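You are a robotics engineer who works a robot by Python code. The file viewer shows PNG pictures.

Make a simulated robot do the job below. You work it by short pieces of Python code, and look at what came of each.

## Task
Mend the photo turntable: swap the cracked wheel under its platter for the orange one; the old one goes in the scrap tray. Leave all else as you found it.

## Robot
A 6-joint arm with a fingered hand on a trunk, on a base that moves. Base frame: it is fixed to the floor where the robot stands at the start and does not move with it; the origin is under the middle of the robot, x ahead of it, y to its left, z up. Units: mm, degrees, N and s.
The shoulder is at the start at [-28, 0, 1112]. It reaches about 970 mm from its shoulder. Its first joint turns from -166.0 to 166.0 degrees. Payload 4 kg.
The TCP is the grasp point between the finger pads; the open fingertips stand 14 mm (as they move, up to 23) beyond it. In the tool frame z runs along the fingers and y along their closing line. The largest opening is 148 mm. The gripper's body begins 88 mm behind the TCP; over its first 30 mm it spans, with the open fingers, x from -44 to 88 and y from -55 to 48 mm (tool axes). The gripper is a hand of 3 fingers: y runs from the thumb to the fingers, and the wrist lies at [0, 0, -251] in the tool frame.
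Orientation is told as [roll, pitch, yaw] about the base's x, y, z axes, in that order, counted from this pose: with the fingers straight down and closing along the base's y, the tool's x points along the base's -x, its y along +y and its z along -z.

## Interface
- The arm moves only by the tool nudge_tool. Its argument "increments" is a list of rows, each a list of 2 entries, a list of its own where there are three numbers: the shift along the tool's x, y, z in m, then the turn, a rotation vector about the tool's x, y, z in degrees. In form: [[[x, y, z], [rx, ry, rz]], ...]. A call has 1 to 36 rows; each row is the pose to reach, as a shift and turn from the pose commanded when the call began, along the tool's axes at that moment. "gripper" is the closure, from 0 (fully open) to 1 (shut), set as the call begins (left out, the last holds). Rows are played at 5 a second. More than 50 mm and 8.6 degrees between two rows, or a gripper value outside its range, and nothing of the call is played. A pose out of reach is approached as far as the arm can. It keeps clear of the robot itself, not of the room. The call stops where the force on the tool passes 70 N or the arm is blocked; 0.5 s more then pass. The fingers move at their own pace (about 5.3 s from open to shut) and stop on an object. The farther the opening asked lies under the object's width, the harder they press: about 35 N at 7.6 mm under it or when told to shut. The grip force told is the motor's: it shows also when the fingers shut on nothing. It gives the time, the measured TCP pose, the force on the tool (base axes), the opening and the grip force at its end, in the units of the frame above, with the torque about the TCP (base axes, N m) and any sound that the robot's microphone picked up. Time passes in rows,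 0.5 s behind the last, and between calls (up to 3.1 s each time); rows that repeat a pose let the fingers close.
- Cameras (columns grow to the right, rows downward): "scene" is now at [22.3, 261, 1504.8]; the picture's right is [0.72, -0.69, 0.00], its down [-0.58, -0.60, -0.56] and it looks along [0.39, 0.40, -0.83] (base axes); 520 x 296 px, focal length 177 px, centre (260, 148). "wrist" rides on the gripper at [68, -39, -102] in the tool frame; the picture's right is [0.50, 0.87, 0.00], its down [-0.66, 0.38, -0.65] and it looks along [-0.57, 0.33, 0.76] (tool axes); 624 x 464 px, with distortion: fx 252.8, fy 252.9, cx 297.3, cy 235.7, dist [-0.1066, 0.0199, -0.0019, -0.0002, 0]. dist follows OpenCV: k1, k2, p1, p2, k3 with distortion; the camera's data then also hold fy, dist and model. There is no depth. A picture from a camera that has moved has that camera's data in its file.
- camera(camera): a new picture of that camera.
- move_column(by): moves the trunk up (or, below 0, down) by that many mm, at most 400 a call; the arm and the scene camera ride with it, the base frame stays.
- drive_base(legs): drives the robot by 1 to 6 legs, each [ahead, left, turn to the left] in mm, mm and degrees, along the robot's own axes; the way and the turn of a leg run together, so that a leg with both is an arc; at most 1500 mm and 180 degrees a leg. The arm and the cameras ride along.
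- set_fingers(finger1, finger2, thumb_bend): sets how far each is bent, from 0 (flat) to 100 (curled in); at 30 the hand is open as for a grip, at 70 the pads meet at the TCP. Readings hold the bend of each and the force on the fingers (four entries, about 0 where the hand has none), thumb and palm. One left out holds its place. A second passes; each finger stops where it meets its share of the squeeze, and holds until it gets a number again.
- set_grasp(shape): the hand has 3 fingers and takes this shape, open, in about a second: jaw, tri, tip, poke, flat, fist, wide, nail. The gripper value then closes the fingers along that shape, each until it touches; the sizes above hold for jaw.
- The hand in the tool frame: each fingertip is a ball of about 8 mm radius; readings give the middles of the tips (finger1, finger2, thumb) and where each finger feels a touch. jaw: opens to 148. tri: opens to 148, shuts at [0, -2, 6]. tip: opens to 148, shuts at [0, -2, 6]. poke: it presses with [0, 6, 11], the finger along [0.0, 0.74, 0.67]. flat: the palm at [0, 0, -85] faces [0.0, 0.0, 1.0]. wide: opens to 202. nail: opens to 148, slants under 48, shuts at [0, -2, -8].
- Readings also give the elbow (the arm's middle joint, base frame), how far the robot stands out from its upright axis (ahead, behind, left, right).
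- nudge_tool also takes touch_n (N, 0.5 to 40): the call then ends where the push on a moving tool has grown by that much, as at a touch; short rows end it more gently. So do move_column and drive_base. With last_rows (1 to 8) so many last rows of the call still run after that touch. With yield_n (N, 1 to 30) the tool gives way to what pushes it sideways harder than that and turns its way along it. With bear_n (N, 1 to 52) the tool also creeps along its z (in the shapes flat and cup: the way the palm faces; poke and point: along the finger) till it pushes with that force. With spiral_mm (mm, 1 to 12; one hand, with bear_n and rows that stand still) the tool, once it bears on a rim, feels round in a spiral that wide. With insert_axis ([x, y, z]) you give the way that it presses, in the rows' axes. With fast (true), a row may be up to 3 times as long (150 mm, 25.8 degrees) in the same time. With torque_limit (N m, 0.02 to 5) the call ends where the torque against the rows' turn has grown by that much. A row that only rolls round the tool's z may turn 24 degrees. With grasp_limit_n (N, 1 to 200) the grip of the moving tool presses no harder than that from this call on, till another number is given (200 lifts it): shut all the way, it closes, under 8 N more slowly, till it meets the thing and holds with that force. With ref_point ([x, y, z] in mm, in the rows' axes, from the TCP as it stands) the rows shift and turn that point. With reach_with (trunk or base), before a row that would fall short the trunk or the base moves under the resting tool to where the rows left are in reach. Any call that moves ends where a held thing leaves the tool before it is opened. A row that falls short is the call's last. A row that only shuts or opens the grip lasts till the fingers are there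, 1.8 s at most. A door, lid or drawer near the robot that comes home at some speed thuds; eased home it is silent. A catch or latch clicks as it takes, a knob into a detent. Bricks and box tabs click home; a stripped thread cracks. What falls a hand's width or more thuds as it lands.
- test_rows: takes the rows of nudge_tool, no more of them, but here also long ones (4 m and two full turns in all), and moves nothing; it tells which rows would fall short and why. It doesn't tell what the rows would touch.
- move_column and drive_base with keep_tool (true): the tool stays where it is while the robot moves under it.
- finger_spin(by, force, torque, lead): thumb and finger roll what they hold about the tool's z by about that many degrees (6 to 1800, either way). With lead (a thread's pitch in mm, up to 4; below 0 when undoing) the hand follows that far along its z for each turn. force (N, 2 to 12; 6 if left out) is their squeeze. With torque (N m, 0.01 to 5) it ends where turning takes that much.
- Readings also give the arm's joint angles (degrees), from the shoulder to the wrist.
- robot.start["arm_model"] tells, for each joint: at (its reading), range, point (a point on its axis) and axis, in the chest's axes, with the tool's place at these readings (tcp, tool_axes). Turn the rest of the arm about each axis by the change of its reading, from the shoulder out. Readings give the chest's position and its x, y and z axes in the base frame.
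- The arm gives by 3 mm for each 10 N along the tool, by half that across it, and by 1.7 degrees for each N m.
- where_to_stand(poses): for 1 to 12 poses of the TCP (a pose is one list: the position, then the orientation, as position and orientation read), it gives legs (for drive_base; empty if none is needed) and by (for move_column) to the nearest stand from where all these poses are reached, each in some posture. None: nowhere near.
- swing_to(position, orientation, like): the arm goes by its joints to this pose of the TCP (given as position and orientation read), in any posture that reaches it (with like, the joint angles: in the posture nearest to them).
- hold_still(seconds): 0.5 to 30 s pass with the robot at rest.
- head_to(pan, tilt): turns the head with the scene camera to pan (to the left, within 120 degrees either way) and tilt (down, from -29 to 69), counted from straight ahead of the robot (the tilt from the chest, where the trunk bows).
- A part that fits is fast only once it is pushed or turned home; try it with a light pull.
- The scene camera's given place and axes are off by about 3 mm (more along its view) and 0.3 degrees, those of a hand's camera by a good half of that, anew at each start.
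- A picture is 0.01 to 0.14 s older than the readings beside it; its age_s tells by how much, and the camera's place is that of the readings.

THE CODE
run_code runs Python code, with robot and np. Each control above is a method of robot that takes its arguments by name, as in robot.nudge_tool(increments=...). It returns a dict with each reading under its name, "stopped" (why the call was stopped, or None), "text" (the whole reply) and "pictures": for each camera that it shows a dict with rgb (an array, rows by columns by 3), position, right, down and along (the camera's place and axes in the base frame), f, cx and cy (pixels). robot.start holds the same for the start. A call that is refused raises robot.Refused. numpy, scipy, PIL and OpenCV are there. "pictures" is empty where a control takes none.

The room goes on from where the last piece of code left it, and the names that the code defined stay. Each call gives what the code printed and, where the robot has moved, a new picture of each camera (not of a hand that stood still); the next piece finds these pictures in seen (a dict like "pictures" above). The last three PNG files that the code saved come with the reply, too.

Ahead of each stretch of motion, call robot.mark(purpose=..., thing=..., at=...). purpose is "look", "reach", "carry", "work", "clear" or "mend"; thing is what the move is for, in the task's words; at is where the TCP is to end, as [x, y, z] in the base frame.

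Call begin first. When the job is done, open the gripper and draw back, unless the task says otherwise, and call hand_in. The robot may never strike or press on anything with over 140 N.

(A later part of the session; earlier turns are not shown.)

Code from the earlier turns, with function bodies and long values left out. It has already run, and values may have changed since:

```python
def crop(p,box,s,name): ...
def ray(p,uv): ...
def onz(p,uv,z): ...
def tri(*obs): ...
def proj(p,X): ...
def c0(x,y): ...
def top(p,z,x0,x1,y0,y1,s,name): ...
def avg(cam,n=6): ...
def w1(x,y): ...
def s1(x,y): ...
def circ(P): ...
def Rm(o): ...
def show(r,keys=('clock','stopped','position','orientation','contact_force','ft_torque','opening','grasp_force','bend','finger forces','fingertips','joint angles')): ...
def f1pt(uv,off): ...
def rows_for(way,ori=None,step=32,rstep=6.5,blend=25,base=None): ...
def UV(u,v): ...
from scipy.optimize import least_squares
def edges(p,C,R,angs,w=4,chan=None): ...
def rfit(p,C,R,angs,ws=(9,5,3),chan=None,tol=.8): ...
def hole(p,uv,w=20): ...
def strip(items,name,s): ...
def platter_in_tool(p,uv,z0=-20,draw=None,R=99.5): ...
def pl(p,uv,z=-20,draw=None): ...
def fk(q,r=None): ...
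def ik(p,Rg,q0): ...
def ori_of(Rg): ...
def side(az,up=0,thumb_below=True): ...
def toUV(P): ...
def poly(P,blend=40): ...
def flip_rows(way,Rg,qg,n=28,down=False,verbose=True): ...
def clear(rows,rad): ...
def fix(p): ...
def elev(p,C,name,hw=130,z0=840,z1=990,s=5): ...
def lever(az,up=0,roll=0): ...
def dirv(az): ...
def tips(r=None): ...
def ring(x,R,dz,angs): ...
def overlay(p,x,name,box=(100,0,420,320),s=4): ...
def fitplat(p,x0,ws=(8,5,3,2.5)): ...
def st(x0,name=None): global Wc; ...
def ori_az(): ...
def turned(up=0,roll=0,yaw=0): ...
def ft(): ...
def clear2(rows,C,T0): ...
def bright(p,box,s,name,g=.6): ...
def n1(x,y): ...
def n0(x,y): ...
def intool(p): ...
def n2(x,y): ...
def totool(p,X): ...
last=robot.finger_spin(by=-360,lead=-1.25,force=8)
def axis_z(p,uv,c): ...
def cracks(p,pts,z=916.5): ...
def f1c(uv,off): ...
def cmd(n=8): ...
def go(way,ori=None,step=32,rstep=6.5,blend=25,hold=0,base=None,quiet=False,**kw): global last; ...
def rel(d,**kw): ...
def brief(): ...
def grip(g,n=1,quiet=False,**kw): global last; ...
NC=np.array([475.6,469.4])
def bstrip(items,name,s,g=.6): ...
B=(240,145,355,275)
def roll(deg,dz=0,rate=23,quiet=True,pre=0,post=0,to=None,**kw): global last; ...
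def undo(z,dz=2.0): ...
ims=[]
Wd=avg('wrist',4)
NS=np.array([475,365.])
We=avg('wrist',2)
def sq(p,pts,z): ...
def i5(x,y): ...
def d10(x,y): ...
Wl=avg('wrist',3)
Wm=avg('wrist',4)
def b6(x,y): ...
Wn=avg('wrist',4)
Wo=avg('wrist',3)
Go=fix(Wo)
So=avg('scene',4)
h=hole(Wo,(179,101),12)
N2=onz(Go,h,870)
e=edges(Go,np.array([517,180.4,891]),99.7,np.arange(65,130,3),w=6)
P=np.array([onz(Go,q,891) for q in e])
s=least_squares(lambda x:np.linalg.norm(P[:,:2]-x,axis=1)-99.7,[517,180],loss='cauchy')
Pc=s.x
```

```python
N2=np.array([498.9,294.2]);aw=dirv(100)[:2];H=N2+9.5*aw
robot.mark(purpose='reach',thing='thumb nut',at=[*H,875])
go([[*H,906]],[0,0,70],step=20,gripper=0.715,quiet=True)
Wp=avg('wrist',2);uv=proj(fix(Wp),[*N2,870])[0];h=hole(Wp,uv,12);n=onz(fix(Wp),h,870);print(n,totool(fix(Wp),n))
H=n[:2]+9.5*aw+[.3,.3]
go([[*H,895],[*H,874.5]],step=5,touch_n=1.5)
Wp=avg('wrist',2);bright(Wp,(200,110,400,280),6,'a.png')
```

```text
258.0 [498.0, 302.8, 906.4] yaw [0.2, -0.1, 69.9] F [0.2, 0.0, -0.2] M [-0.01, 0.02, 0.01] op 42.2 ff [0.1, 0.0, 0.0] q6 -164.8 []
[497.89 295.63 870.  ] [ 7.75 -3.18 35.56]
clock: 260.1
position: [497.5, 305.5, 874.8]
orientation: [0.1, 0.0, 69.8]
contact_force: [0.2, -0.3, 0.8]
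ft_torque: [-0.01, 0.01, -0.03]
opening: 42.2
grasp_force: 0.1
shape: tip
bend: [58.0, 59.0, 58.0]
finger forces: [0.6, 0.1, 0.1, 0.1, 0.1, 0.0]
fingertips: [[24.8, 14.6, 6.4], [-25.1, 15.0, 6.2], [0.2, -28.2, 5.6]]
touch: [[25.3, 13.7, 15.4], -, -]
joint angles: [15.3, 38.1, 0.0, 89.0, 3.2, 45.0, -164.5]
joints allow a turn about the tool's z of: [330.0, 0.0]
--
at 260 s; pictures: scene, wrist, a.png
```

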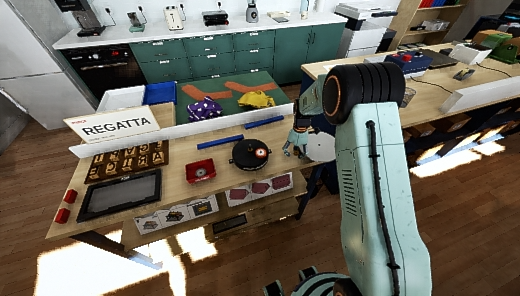

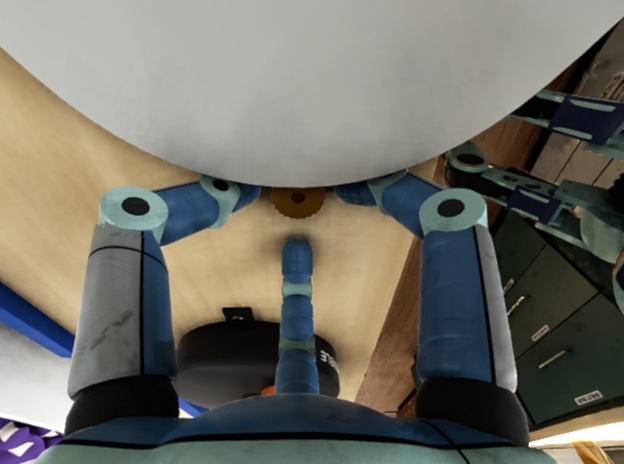

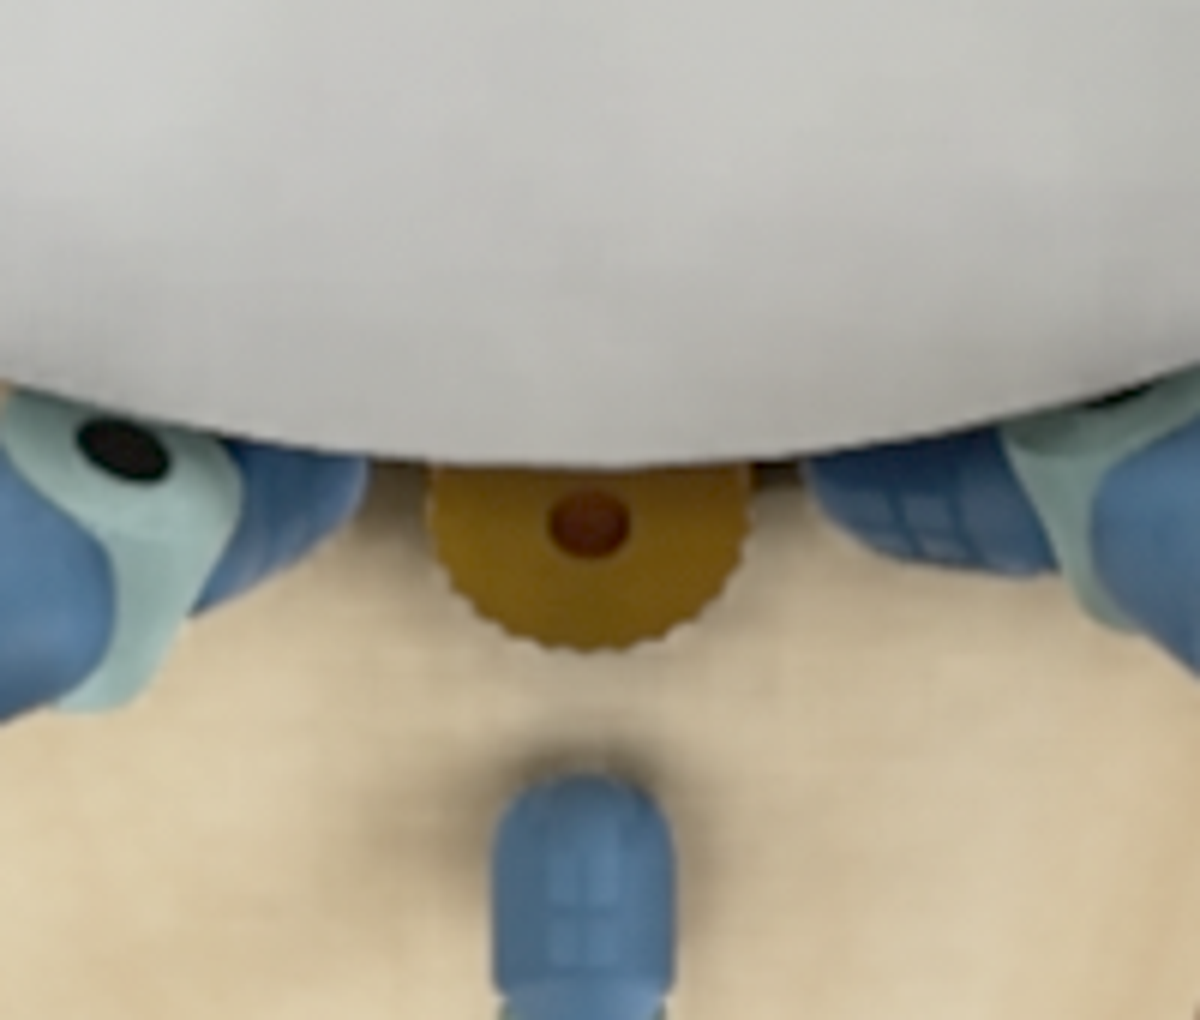

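```python
robot.mark(purpose='carry',thing='thumb nut',at=[*(H+18*aw),875.5])
go([[*H,875.6]],gripper=0.83,grasp_limit_n=8,hold=4)
go([[*(H+18*aw),875.6]],step=5)
Wp=avg('wrist',2);bright(Wp,(200,110,400,280),5,'a.png')
h=hole(Wp,(298,200),14);print(h,onz(intool(Wp),h,4.5))
```

```text
clock: 261.5
position: [497.5, 305.6, 874.5]
orientation: [0.1, 0.0, 69.8]
contact_force: [0.6, -0.1, -0.5]
mean force: [0.09, -0.36, 0.45]
ft_torque: [0.02, 0.02, 0.02]
opening: 26.9
grasp_force: 5.4
shape: tip
bend: [64.0, 69.0, 62.0]
finger forces: [6.3, 0.7, 0.0, 0.0, 6.6, 0.0]
fingertips: [[16.2, 10.6, 4.7], [-11.5, 6.2, 1.4], [-0.8, -21.0, 4.2]]
touch: [[13.6, 5.3, 4.8], [-4.7, 3.5, 3.4], [2.5, -15.3, 4.7]]
joint angles: [15.3, 38.1, 0.0, 89.0, 3.2, 45.0, -164.5]
joints allow a turn about the tool's z of: [330.0, 0.0]
--
clock: 263.2
position: [494.7, 324.0, 875.8]
orientation: [0.1, 0.0, 69.8]
contact_force: [0.0, 0.2, 0.5]
ft_torque: [-0.01, -0.03, -0.03]
opening: 27.3
grasp_force: 7.5
shape: tip
bend: [63.0, 70.0, 62.0]
finger forces: [6.5, 0.0, 0.0, 0.1, 6.5, 0.1]
fingertips: [[18.3, 10.0, 5.9], [-9.9, 5.8, 1.7], [-0.8, -21.0, 4.2]]
touch: [[14.6, 4.9, 6.1], -, [2.5, -15.4, 4.5]]
joint angles: [13.5, 37.7, 0.0, 89.7, 2.8, 44.7, -162.5]
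joints allow a turn about the tool's z of: [330.0, -10.0]
--
(296.4887278582931, 200.32608695652175) [ 7.66 -4.7   4.5 ]
at 263 s; pictures: scene, wrist, a.png
```

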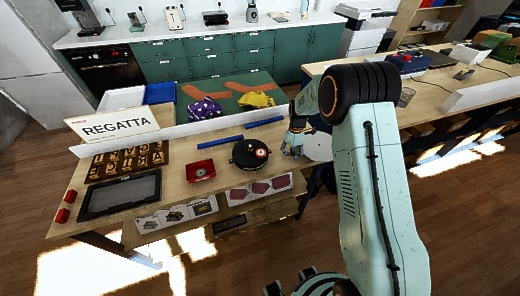

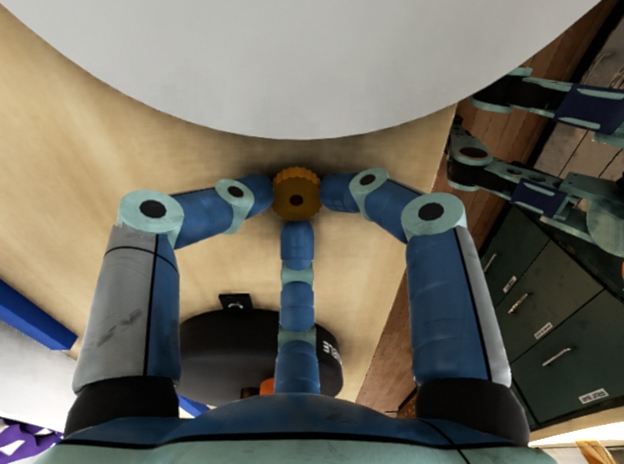

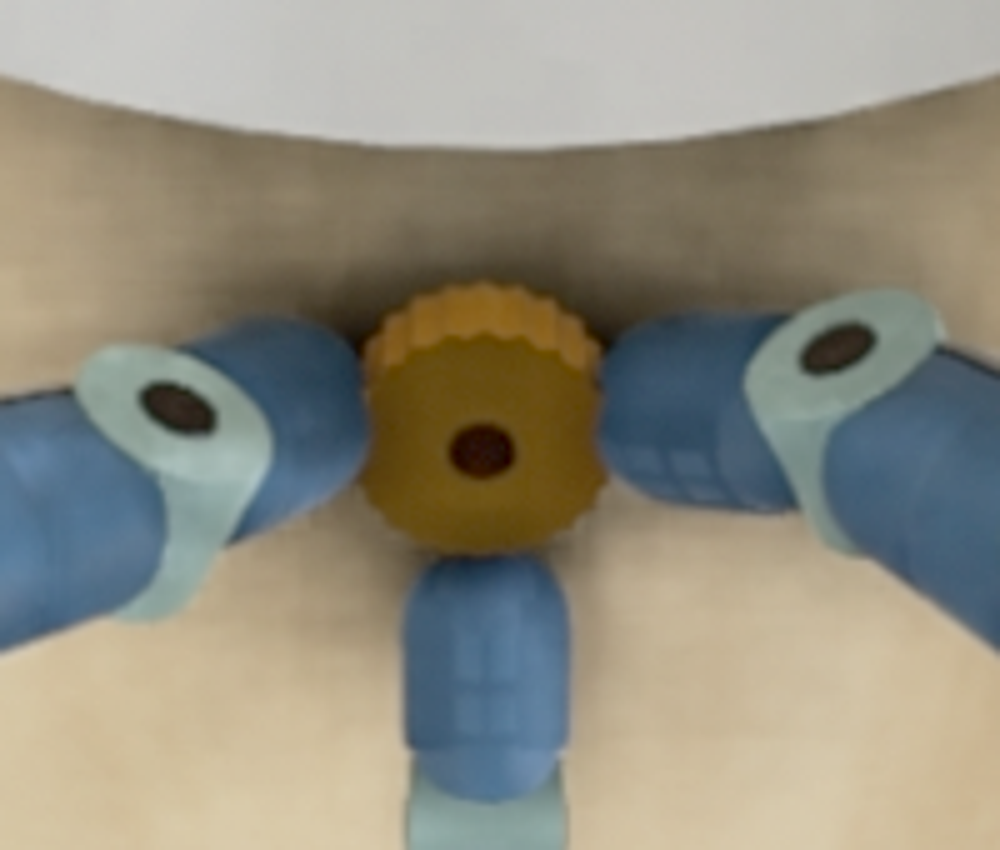

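```python
robot.mark(purpose='reach',thing='thumb nut',at=[*(H+10*aw),875])
grip(0.70,n=2,quiet=True)
go([[*(H+9.8*aw),875.2]],step=5,quiet=True)
Wp=avg('wrist',1);h=hole(Wp,(298,212),14);print(h,onz(intool(Wp),h,4.5))
grip(1,n=2)
Wq=avg('wrist',2);bstrip([(We,B),(Wq,B)],'a.png',6);print(hole(Wq,(298,212),10))
```

```text
264.3 [494.8, 323.9, 876.0] yaw [0.1, 0.0, 69.8] F [0.04, -0.09, -0.32] M [0.01, 0.0, -0.01] op 46.1 ff [0.0, 0.0, 0.0] q6 -162.5 []
265.4 [494.7, 313.7, 874.3] yaw [0.2, 0.0, 69.8] F [0.4, -0.1, 1.8] M [0.01, 0.03, 0.02] op 46.2 ff [0.7, 0.6, 0.1] q6 -163.4 []
(293.3957264957265, 212.43504273504274) [ 0.64 -2.46  4.5 ]
clock: 267.1
position: [494.8, 313.7, 874.6]
orientation: [0.1, 0.0, 69.8]
contact_force: [0.8, -0.6, 1.4]
mean force: [0.18, -0.04, 2.24]
ft_torque: [-0.01, -0.04, -0.02]
opening: 21.6
grasp_force: 8.2
shape: tip
bend: [65.0, 65.0, 64.0]
finger forces: [7.3, 7.4, 0.1, 0.1, 9.1, 0.0]
fingertips: [[15.6, 8.4, 6.6], [-14.8, 8.1, 4.1], [0.2, -20.4, 5.7]]
touch: [[10.2, 5.3, 6.1], [-10.2, 6.1, 6.5], [0.3, -16.4, 8.0]]
joint angles: [14.3, 37.8, 0.0, 89.7, 3.0, 44.5, -163.4]
joints allow a turn about the tool's z of: [330.0, -10.0]
--
(294.57650273224044, 213.05191256830602)
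at 267 s; pictures: scene, wrist, a.png
```

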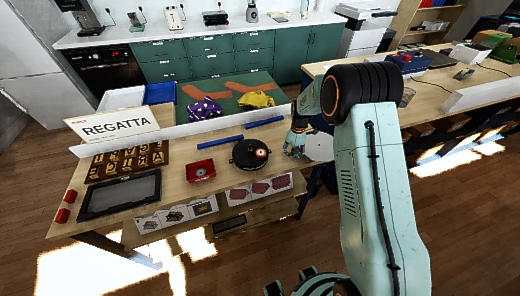

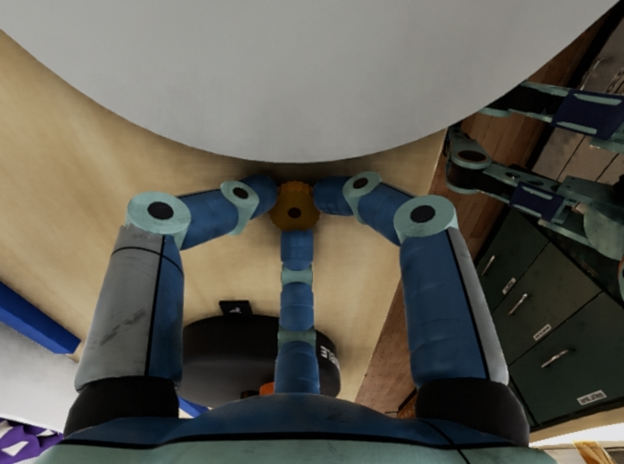

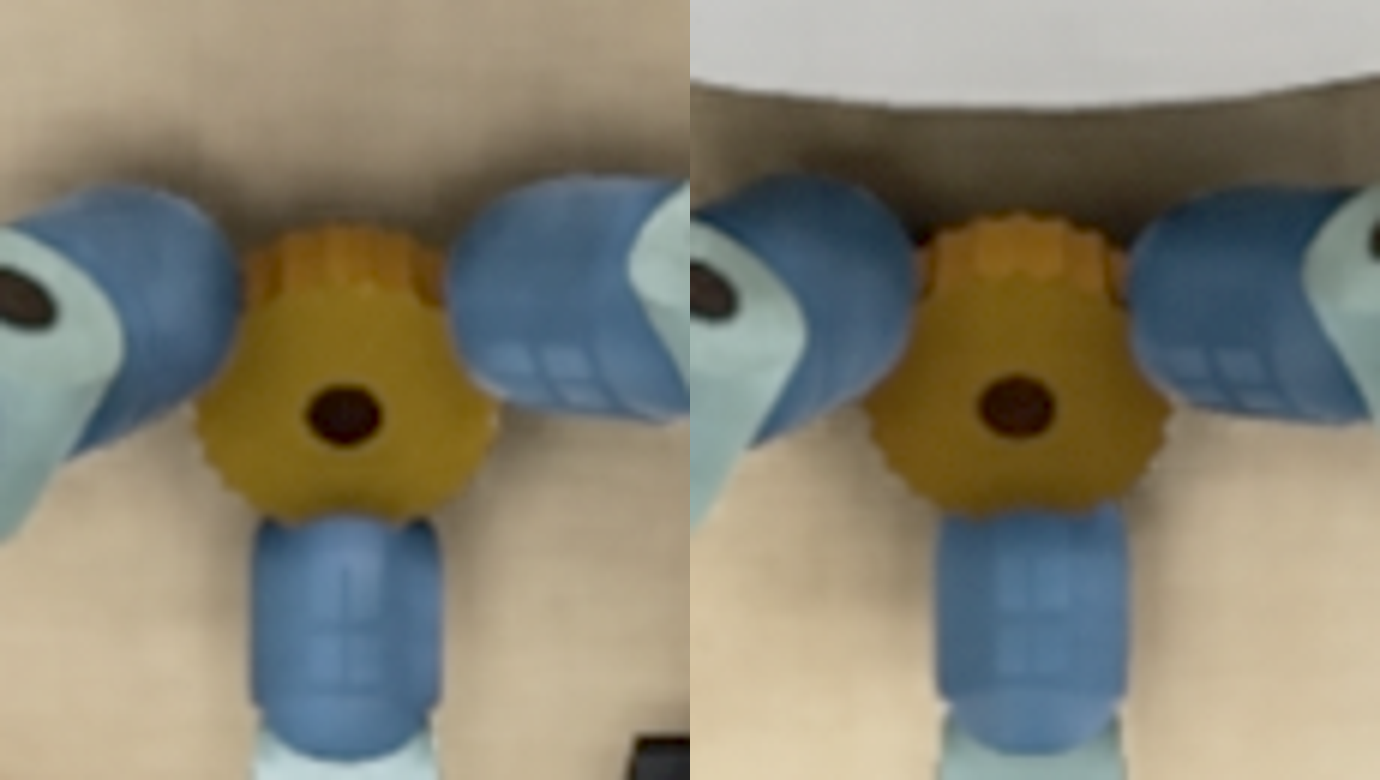

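```python
robot.mark(purpose='carry',thing='thumb nut',at=[475.6,469.4,938])
go([[494,320,962],[*NC,960]],[0,0,87.4],step=22,blend=35,quiet=True)
Wr=avg('wrist',4);B2=(255,135,345,235);bstrip([(Wd,B2),(Wr,B2)],'a.png',8);print(hole(Wr,(296,212),10),hole(Wd,(297,212),10))
```

```text
270.1 [474.0, 468.6, 962.2] yaw [-0.2, 0.1, 87.4] F [-0.1, 0.1, -0.4] M [0.01, 0.0, -0.01] op 21.5 ff [7.3, 7.4, 7.6] q6 -162.7 []
(294.79233511586455, 212.9777183600713) (297.5, 214.0)
at 270 s; pictures: scene, wrist, a.png
```

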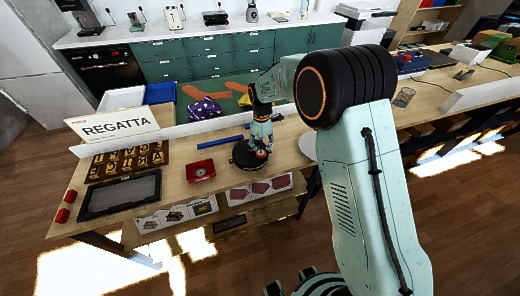

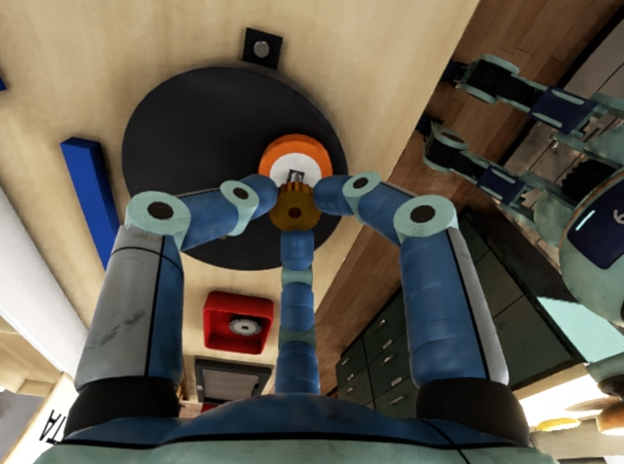

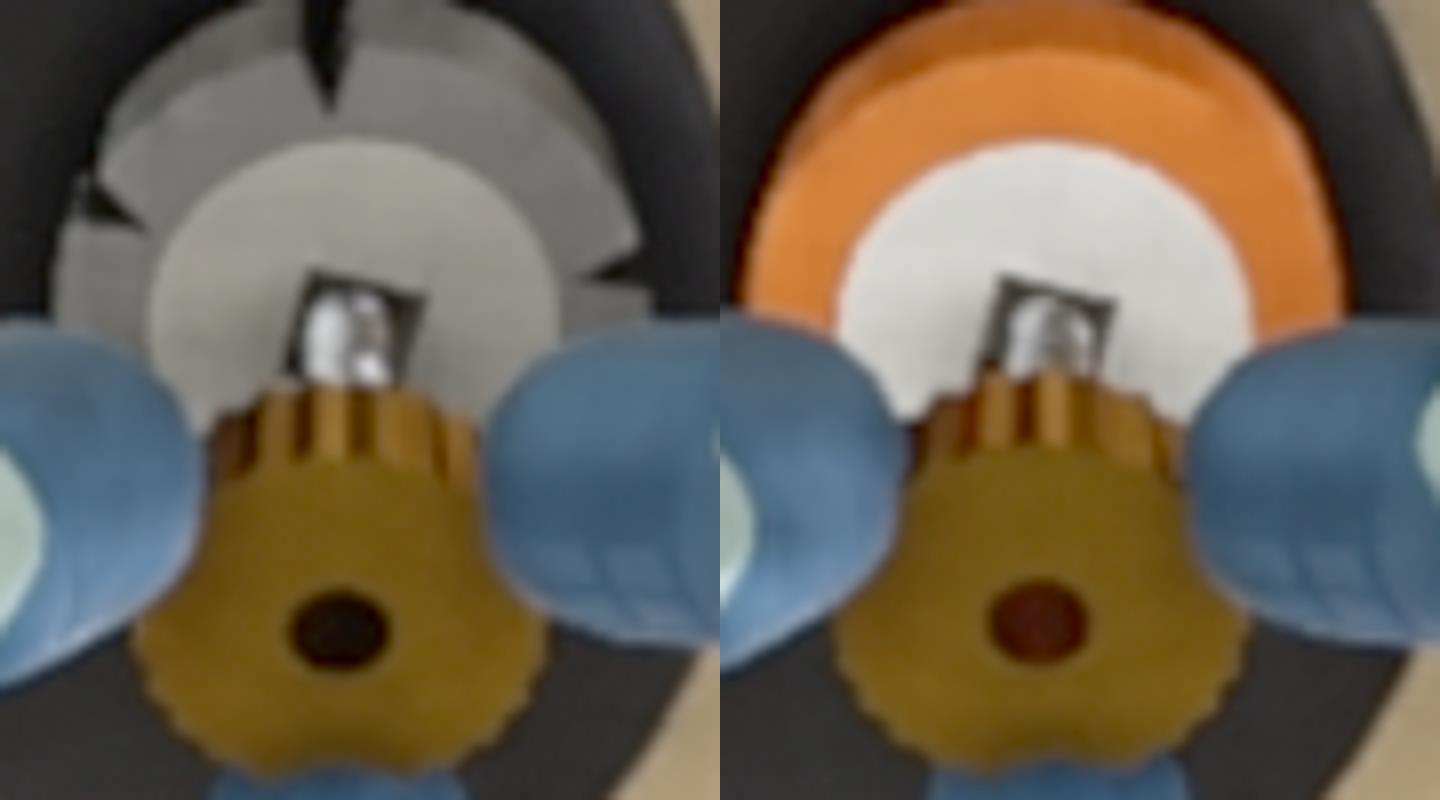

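```python
go([[NC[0]-.3,NC[1]+.1,934]],step=2.5,touch_n=3)
Ws=avg('wrist',3);bstrip([(ims[0][0],B),(Ws,B)],'a.png',6);print(cmd(4))
```

```text
clock: 272.6
position: [475.4, 469.9, 944.5]
orientation: [-0.1, 0.0, 87.4]
contact_force: [0.4, -0.2, 1.3]
ft_torque: [-0.02, 0.02, 0.04]
opening: 22.2
grasp_force: 8.0
shape: tip
bend: [65.0, 65.0, 63.0]
finger forces: [8.2, 7.1, 0.0, 0.0, 8.0, 0.1]
fingertips: [[15.6, 8.4, 6.6], [-15.0, 8.8, 6.3], [0.2, -20.4, 5.7]]
touch: [[10.1, 5.9, 5.9], [-9.8, 6.3, 6.0], [-0.1, -14.4, 6.0]]
joint angles: [-1.8, 31.0, 0.0, 88.8, -0.3, 51.8, -162.7]
joints allow a turn about the tool's z of: [330.0, -10.0]
stopped in row 10: the force on the tool changed by as much as was asked; the commanded pose now lies on the row's line, as far along as the tool got
--
{'position': array([475.09, 469.41, 943.31]), 'orientation': array([ 0.27, -0.18, 87.51])}
at 273 s; pictures: scene, wrist, a.png
```

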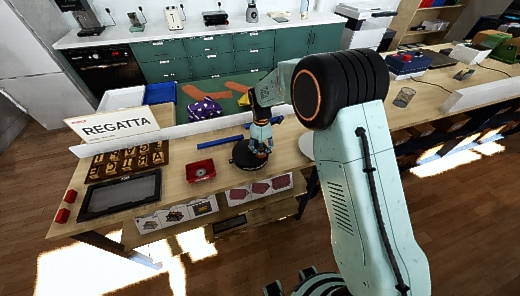

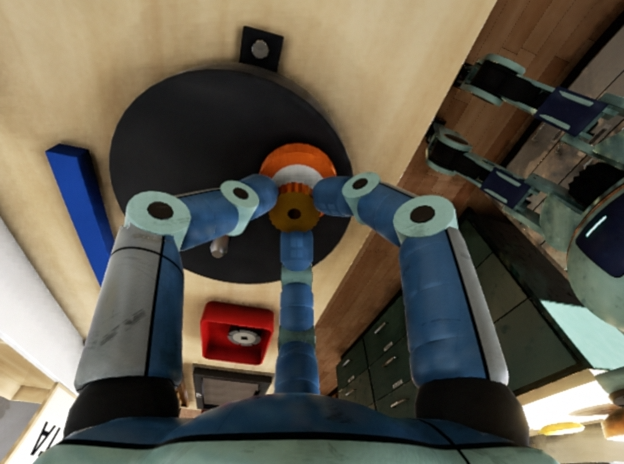

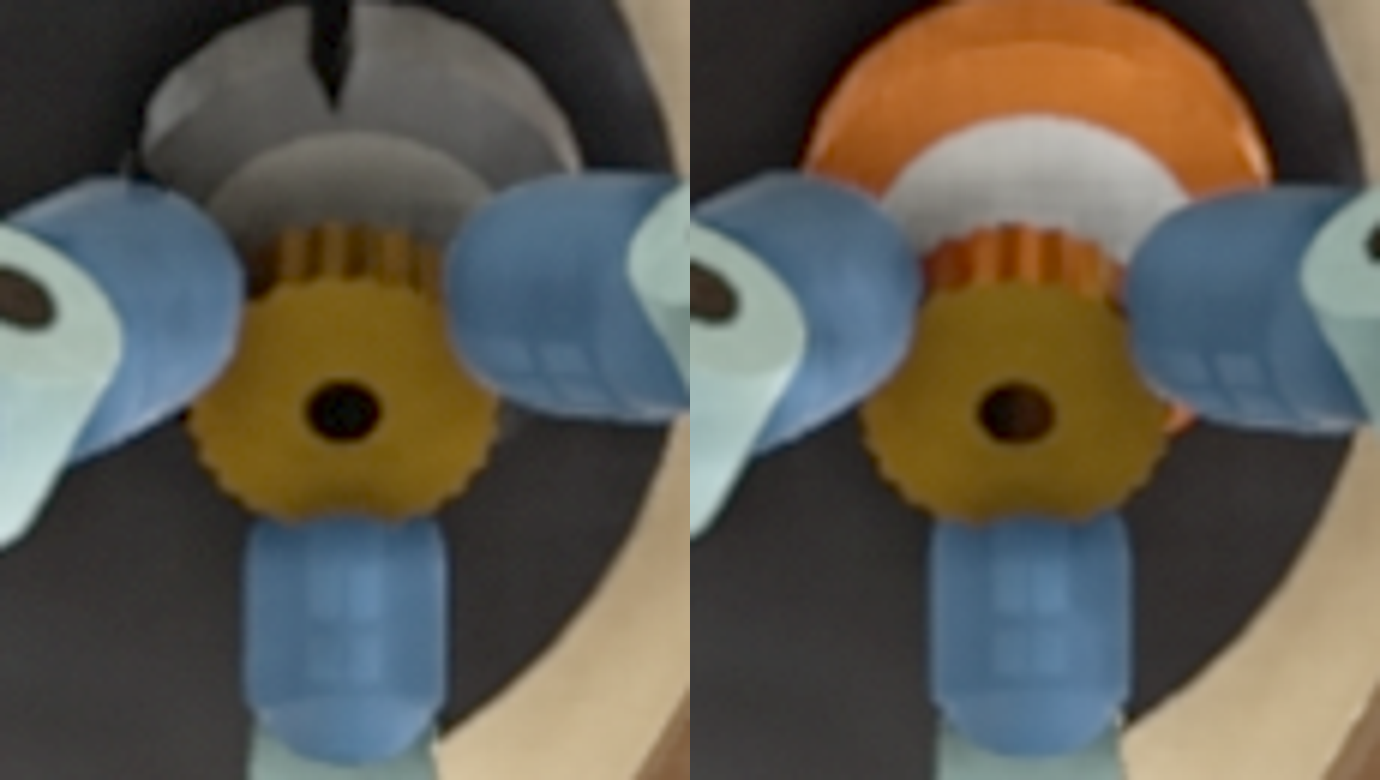

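```python
rel([[-.6,-.5,1],[-1.2,-1,.5],[-1.2,-1,-8]],step=1.5,blend=.5,touch_n=3)
Ws=avg('wrist',3);bstrip([(ims[0][0],B),(Ws,B)],'a.png',6);print(cmd(4))
```

```text
clock: 275.2
position: [473.5, 468.3, 937.4]
orientation: [-0.1, 0.0, 87.4]
contact_force: [-1.2, 0.7, 0.5]
ft_torque: [0.0, -0.03, -0.02]
opening: 21.9
grasp_force: 7.9
shape: tip
bend: [65.0, 65.0, 63.0]
finger forces: [8.2, 7.4, 0.0, 0.0, 7.5, 0.0]
fingertips: [[15.6, 8.4, 6.6], [-15.0, 8.8, 6.3], [-0.1, -19.1, 6.0]]
touch: [[10.2, 6.1, 6.8], [-10.7, 5.8, 6.0], [-0.1, -13.8, 5.9]]
joint angles: [-1.8, 31.4, 0.0, 89.4, -0.2, 50.7, -162.7]
joints allow a turn about the tool's z of: [330.0, -10.0]
stopped in row 9: the force on the tool changed by as much as was asked; the commanded pose now lies on the row's line, as far along as the tool got
--
{'position': array([474.28, 468.1 , 936.65]), 'orientation': array([-0.05, -0.37, 87.43])}
at 275 s; pictures: scene, wrist, a.png
```

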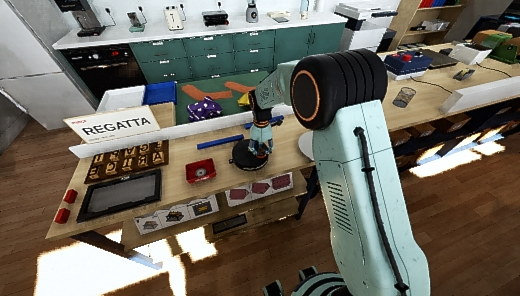

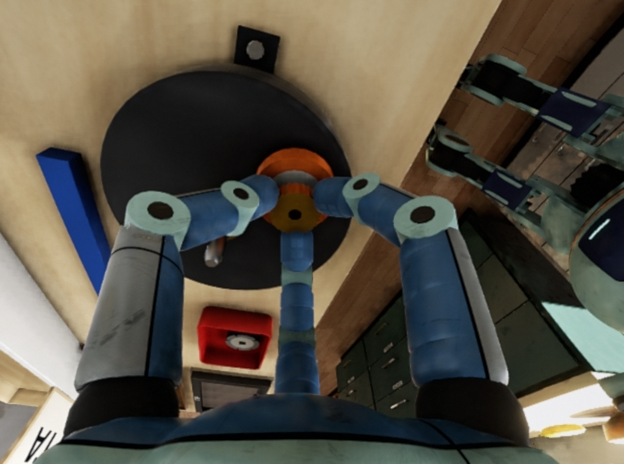

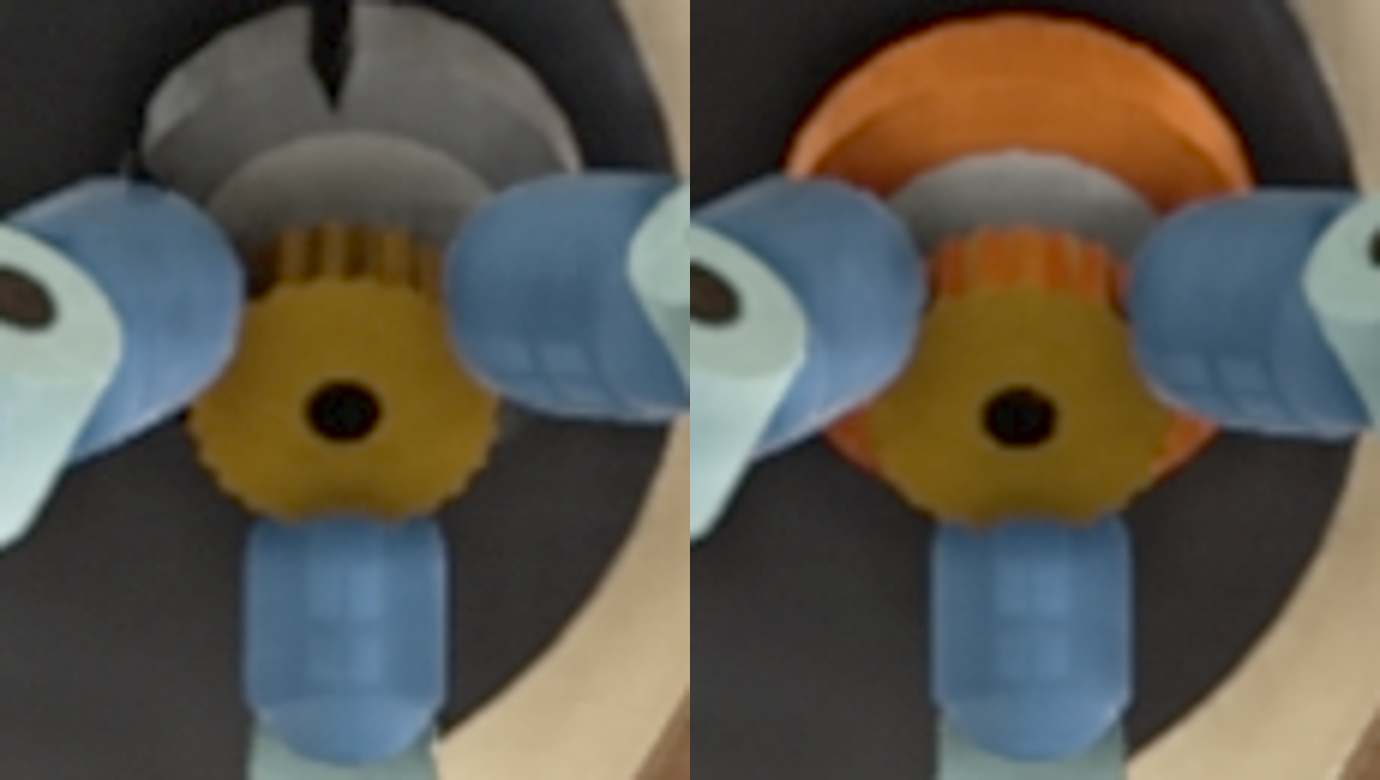

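```python
robot.mark(purpose='work',thing='thumb nut',at=[475.6,469.4,933])
rel([0,0,-.7],quiet=True)
roll(324,dz=-1.2,rate=16,post=2,torque_limit=0.15,ref_point=[-.6,-1.0,0],quiet=False)
Wu=avg('wrist',3);bstrip([(Ws,B),(Wu,B)],'a.png',6)
```

```text
275.7 [473.4, 468.0, 937.1] yaw [-0.2, 0.0, 87.4] F [0.1, 1.9, 1.8] M [0.03, 0.02, 0.02] op 22.5 ff [7.7, 7.9, 8.1] q6 -162.8 []
clock: 280.6
position: [474.3, 467.7, 935.5]
orientation: [-0.4, -0.3, 123.3]
contact_force: [-2.8, 2.9, 2.2]
mean force: [-2.93, 1.65, 2.53]
ft_torque: [0.06, 0.02, 0.0]
opening: 23.1
grasp_force: 7.5
shape: tip
bend: [65.0, 65.0, 63.0]
finger forces: [6.4, 8.4, 0.0, 0.0, 7.4, 0.0]
fingertips: [[15.0, 9.2, 5.5], [-15.4, 9.6, 5.9], [-0.1, -18.5, 5.0]]
touch: [[10.2, 6.3, 4.9], [-11.2, 5.7, 6.0], [0.5, -14.0, 5.0]]
joint angles: [-1.5, 31.6, 0.0, 89.4, 0.2, 50.5, 160.7]
joints allow a turn about the tool's z of: [10.0, -330.0]
--
at 281 s; pictures: scene, wrist, a.png
```

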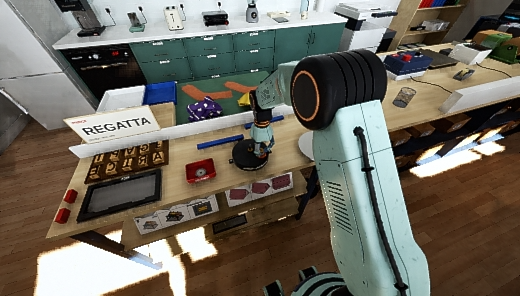

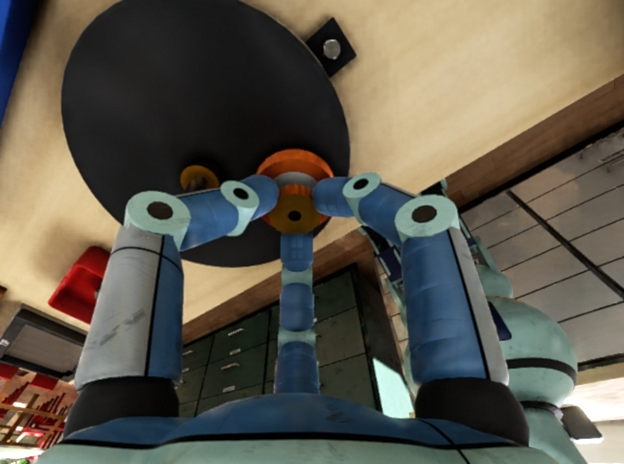

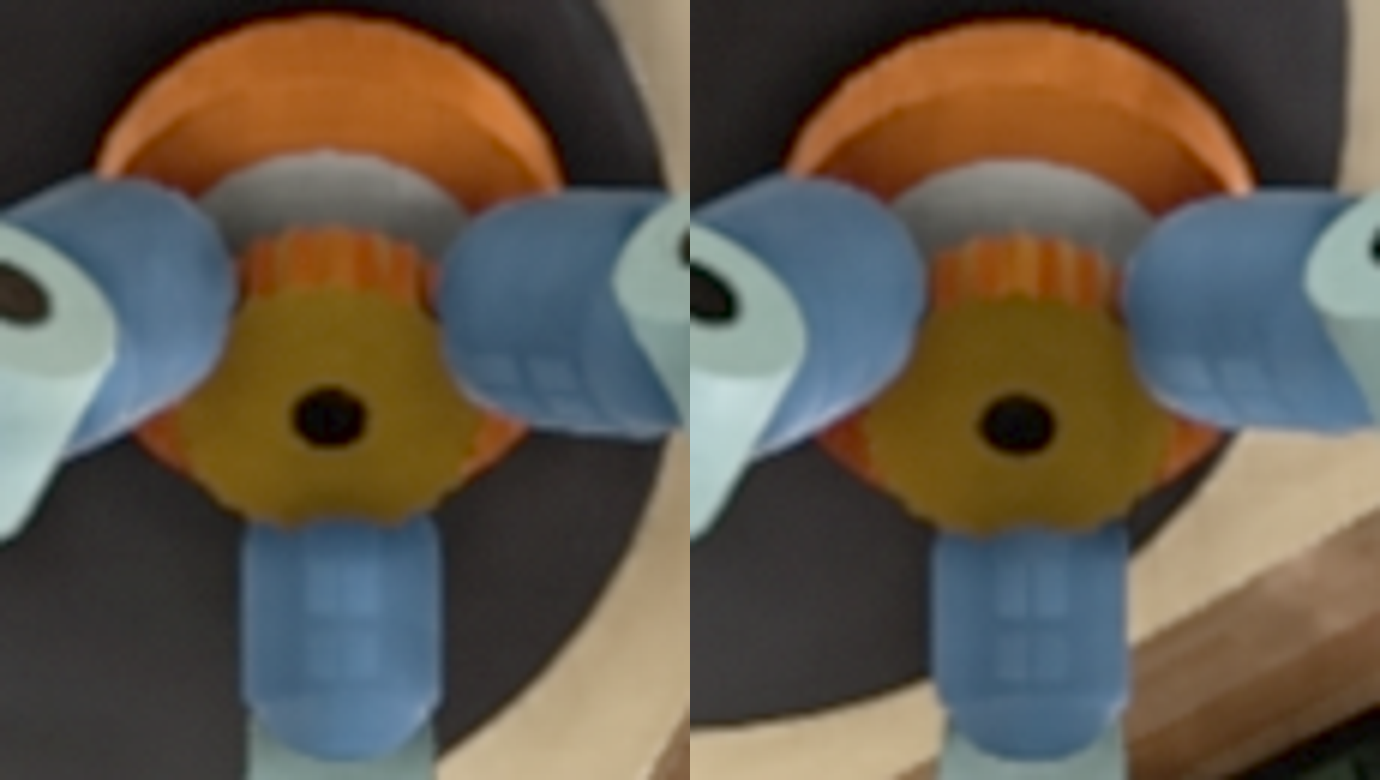

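```python
NC=np.array([475.2,469.2])
def doup(z,dz=-1.4):
    c=cmd(4)
    if max(abs(c['orientation'][:2]))>.6: go([c['position']],[0,0,c['orientation'][2]],gripper=0.775,quiet=True)
    roll(-163-last['joint angles'][-1],to=[*NC,z],gripper=0.775,pre=1)
    grip(1,n=2,quiet=True)
    roll(326,dz=dz,rate=16,post=1,torque_limit=0.1)
    print(last['fingertips'])
    return avg('wrist',2)
im2=[]
for z in (936.6,935.7):
    im2.append((doup(z),B))
    if last['stopped']: break
bstrip(im2,'a.png',6)
```

```text
285.9 [473.9, 468.6, 937.3] yaw [-0.1, -0.1, 87.4] F [0.2, 0.2, -0.4] M [-0.01, 0.01, -0.01] op 34.1 ff [0.0, 0.1, 0.1] q6 -163.0 []
287.2 [473.9, 468.6, 936.9] yaw [0.0, -0.3, 87.2] F [0.05, 0.01, 0.35] M [0.02, 0.02, 0.01] op 23.3 ff [6.5, 6.4, 6.8] q6 -162.8 []
292.0 [474.5, 468.8, 934.6] yaw [-0.2, -0.1, 121.2] F [0.3, 1.1, 1.6] M [0.01, -0.02, 0.0] op 23.1 ff [5.8, 7.1, 7.1] q6 163.2 []
[[14.8, 8.8, 4.9], [-15.7, 7.9, 4.4], [0.5, -18.9, 4.5]]
296.4 [477.4, 468.5, 935.5] yaw [-0.1, -0.4, 87.5] F [-0.2, 0.8, 0.2] M [-0.03, 0.02, 0.01] op 34.8 ff [0.0, 0.0, 0.0] q6 -163.4 []
297.7 [477.4, 468.7, 935.3] yaw [0.0, -0.4, 87.3] F [-0.02, 0.19, 0.33] M [0.03, 0.01, 0.02] op 22.5 ff [4.0, 5.2, 4.2] q6 -163.2 []
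302.8 [475.6, 469.6, 935.7] yaw [-0.3, -0.2, 121.7] F [0.6, 0.5, 0.1] M [0.04, 0.01, 0.05] op 23.8 ff [4.2, 4.6, 4.7] q6 162.8 []
[[16.6, 8.6, 5.4], [-17.2, 9.5, 5.9], [0.2, -18.3, 5.2]]
at 303 s; pictures: scene, wrist, a.png
```

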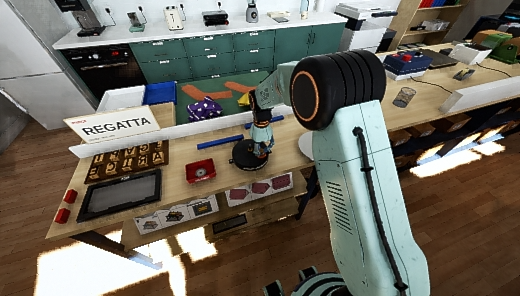

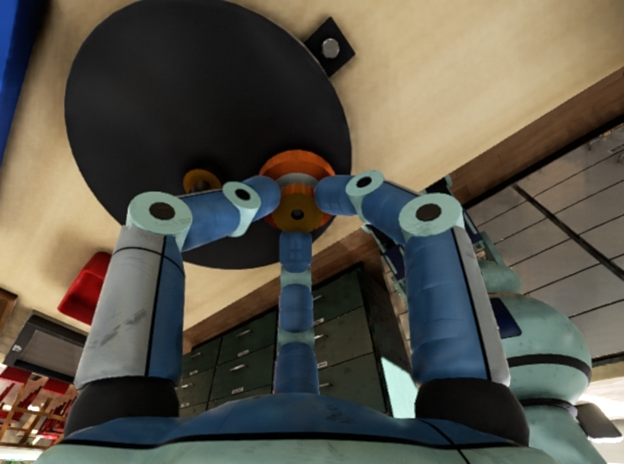

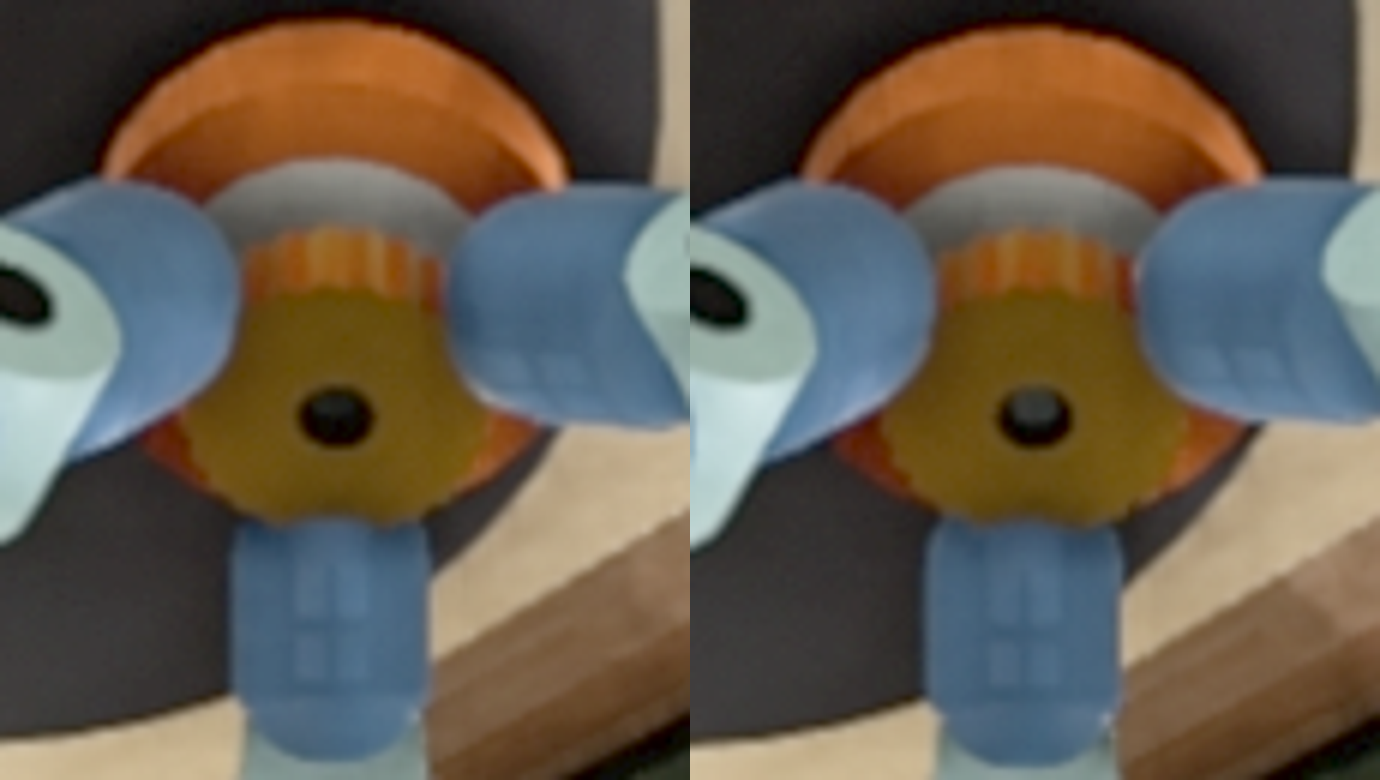

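```python
im2=[]
for z,dz in ((934.8,-1.0),(934.3,-.7)):
    im2.append((doup(z,dz),B))
    if last['stopped'] or last['ft_torque'][2]>.08: break
bstrip(im2,'a.png',6)
```

```text
307.3 [475.6, 469.7, 934.2] yaw [-0.1, 0.0, 87.2] F [0.0, 0.1, 0.2] M [0.0, 0.02, 0.0] op 32.2 ff [0.1, 0.0, 0.0] q6 -162.5 []
308.4 [475.2, 469.5, 934.0] yaw [-0.2, 0.1, 87.1] F [0.59, -0.67, 0.39] M [0.04, 0.03, 0.03] op 19.6 ff [6.1, 4.8, 6.4] q6 -162.2 []
313.3 [475.0, 470.7, 933.6] yaw [-0.2, -0.3, 121.4] F [-0.9, 0.7, 0.6] M [-0.08, 0.0, 0.08] op 19.4 ff [10.4, 6.8, 7.0] q6 163.1 []
[[16.4, 8.8, 6.3], [-16.0, 10.2, 6.0], [0.0, -16.6, 5.8]]
317.7 [476.1, 469.5, 933.4] yaw [0.1, 0.0, 87.6] F [0.3, -0.4, -0.3] M [0.0, 0.03, 0.01] op 34.2 ff [0.0, 0.0, 0.0] q6 -162.7 []
319.2 [476.3, 469.7, 933.3] yaw [0.2, 0.1, 87.2] F [0.33, 0.53, 0.3] M [-0.02, -0.04, -0.01] op 20.9 ff [5.3, 6.0, 6.2] q6 -162.4 []
322.1 [473.0, 469.9, 932.8] yaw [0.1, 0.0, -66.0] F [0.1, 2.8, -0.1] M [-0.02, -0.03, 0.13] op 21.2 ff [7.1, 11.8, 7.7] q6 -9.1 ['stopped in row 12: the torque grew by the amount asked; the commanded pose is now the measured one']
[[14.7, 6.2, 5.7], [-14.4, 13.1, 5.9], [-0.4, -18.1, 7.1]]
at 322 s; pictures: scene, wrist, a.png
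```

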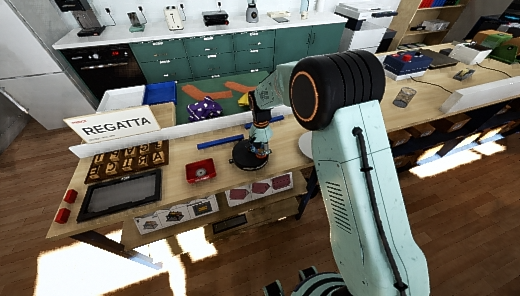

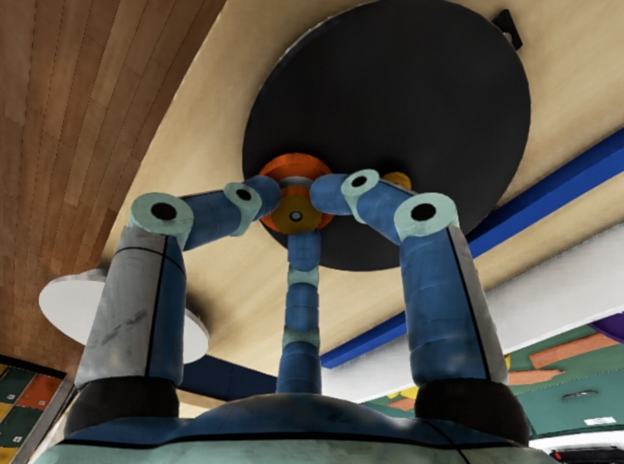

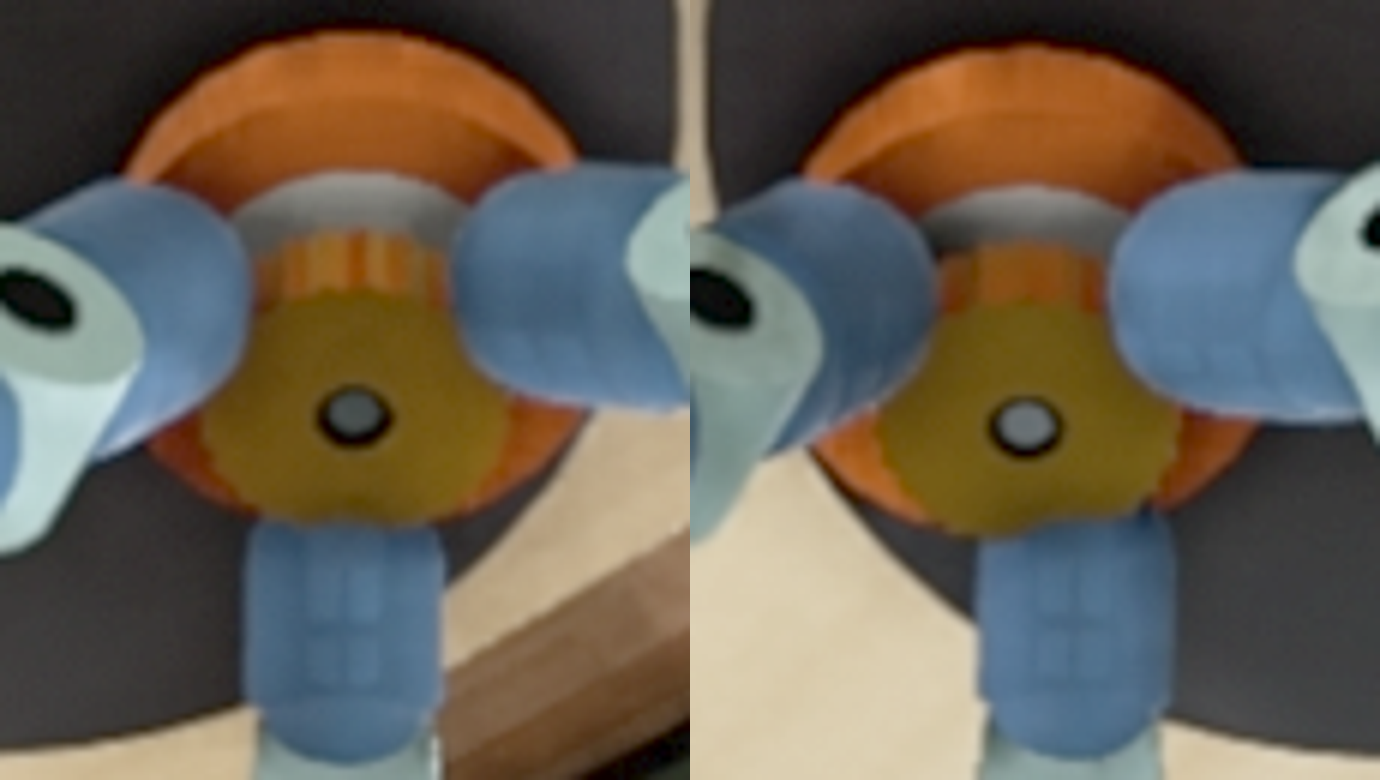

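```python
go([[475.4,469.3,934]],[0,0,-12],gripper=0.775,rstep=7,quiet=True,hold=0) if False else None
grip(0.775,n=2,quiet=True)
go([[475.4,469.3,934]],[0,0,-20],rstep=8,quiet=True)
grip(1,n=4,grasp_limit_n=22)
Wv0=avg('wrist',3)
roll(40,rate=5,post=1,torque_limit=0.22,quiet=False)
Wv1=avg('wrist',3);bstrip([(Wv0,B),(Wv1,B)],'a.png',6)
```

```text
323.2 [474.2, 468.2, 932.8] yaw [0.0, 0.0, -66.1] F [-0.48, 1.19, -0.04] M [0.03, -0.01, 0.0] op 33.3 ff [0.1, 0.1, 0.0] q6 -9.1 []
325.2 [474.4, 469.9, 933.1] yaw [0.1, -0.1, -20.0] F [-0.4, -0.1, 0.4] M [-0.02, 0.02, -0.01] op 33.2 ff [0.0, 0.0, 0.0] q6 -55.2 []
clock: 327.0
position: [474.6, 469.4, 932.9]
orientation: [0.1, -0.1, -20.1]
contact_force: [0.0, -1.6, 0.2]
mean force: [0.12, -0.42, 0.22]
ft_torque: [0.0, 0.01, -0.02]
opening: 20.2
grasp_force: 15.4
shape: tip
bend: [65.0, 65.0, 65.0]
finger forces: [12.6, 13.8, 0.0, 0.0, 14.8, 0.1]
fingertips: [[14.5, 8.3, 5.0], [-14.7, 9.4, 5.8], [-0.4, -17.7, 5.9]]
touch: [[11.9, 5.4, 4.9], [-11.1, 7.0, 6.1], [0.0, -11.9, 5.8]]
joint angles: [-1.8, 31.8, 0.0, 89.3, -0.3, 50.6, -55.1]
joints allow a turn about the tool's z of: [220.0, -110.0]
--
clock: 329.8
position: [473.4, 470.4, 932.9]
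orientation: [-0.1, -0.2, -46.2]
contact_force: [-1.2, 1.0, 0.5]
ft_torque: [-0.05, -0.03, 0.25]
opening: 19.7
grasp_force: 21.9
shape: tip
bend: [66.0, 65.0, 65.0]
finger forces: [19.0, 27.4, 0.1, 0.0, 21.6, 0.0]
fingertips: [[15.1, 5.9, 4.8], [-13.9, 12.1, 6.0], [-0.4, -17.7, 5.9]]
touch: [[11.1, 5.3, 5.1], [-12.0, 8.2, 6.6], [-1.2, -12.7, 6.3]]
joint angles: [-2.0, 31.8, 0.0, 89.4, -0.7, 50.4, -28.6]
joints allow a turn about the tool's z of: [200.0, -140.0]
stopped in row 8: the torque grew by the amount asked; the commanded pose is now the measured one
--
at 330 s; pictures: scene, wrist, a.png
```

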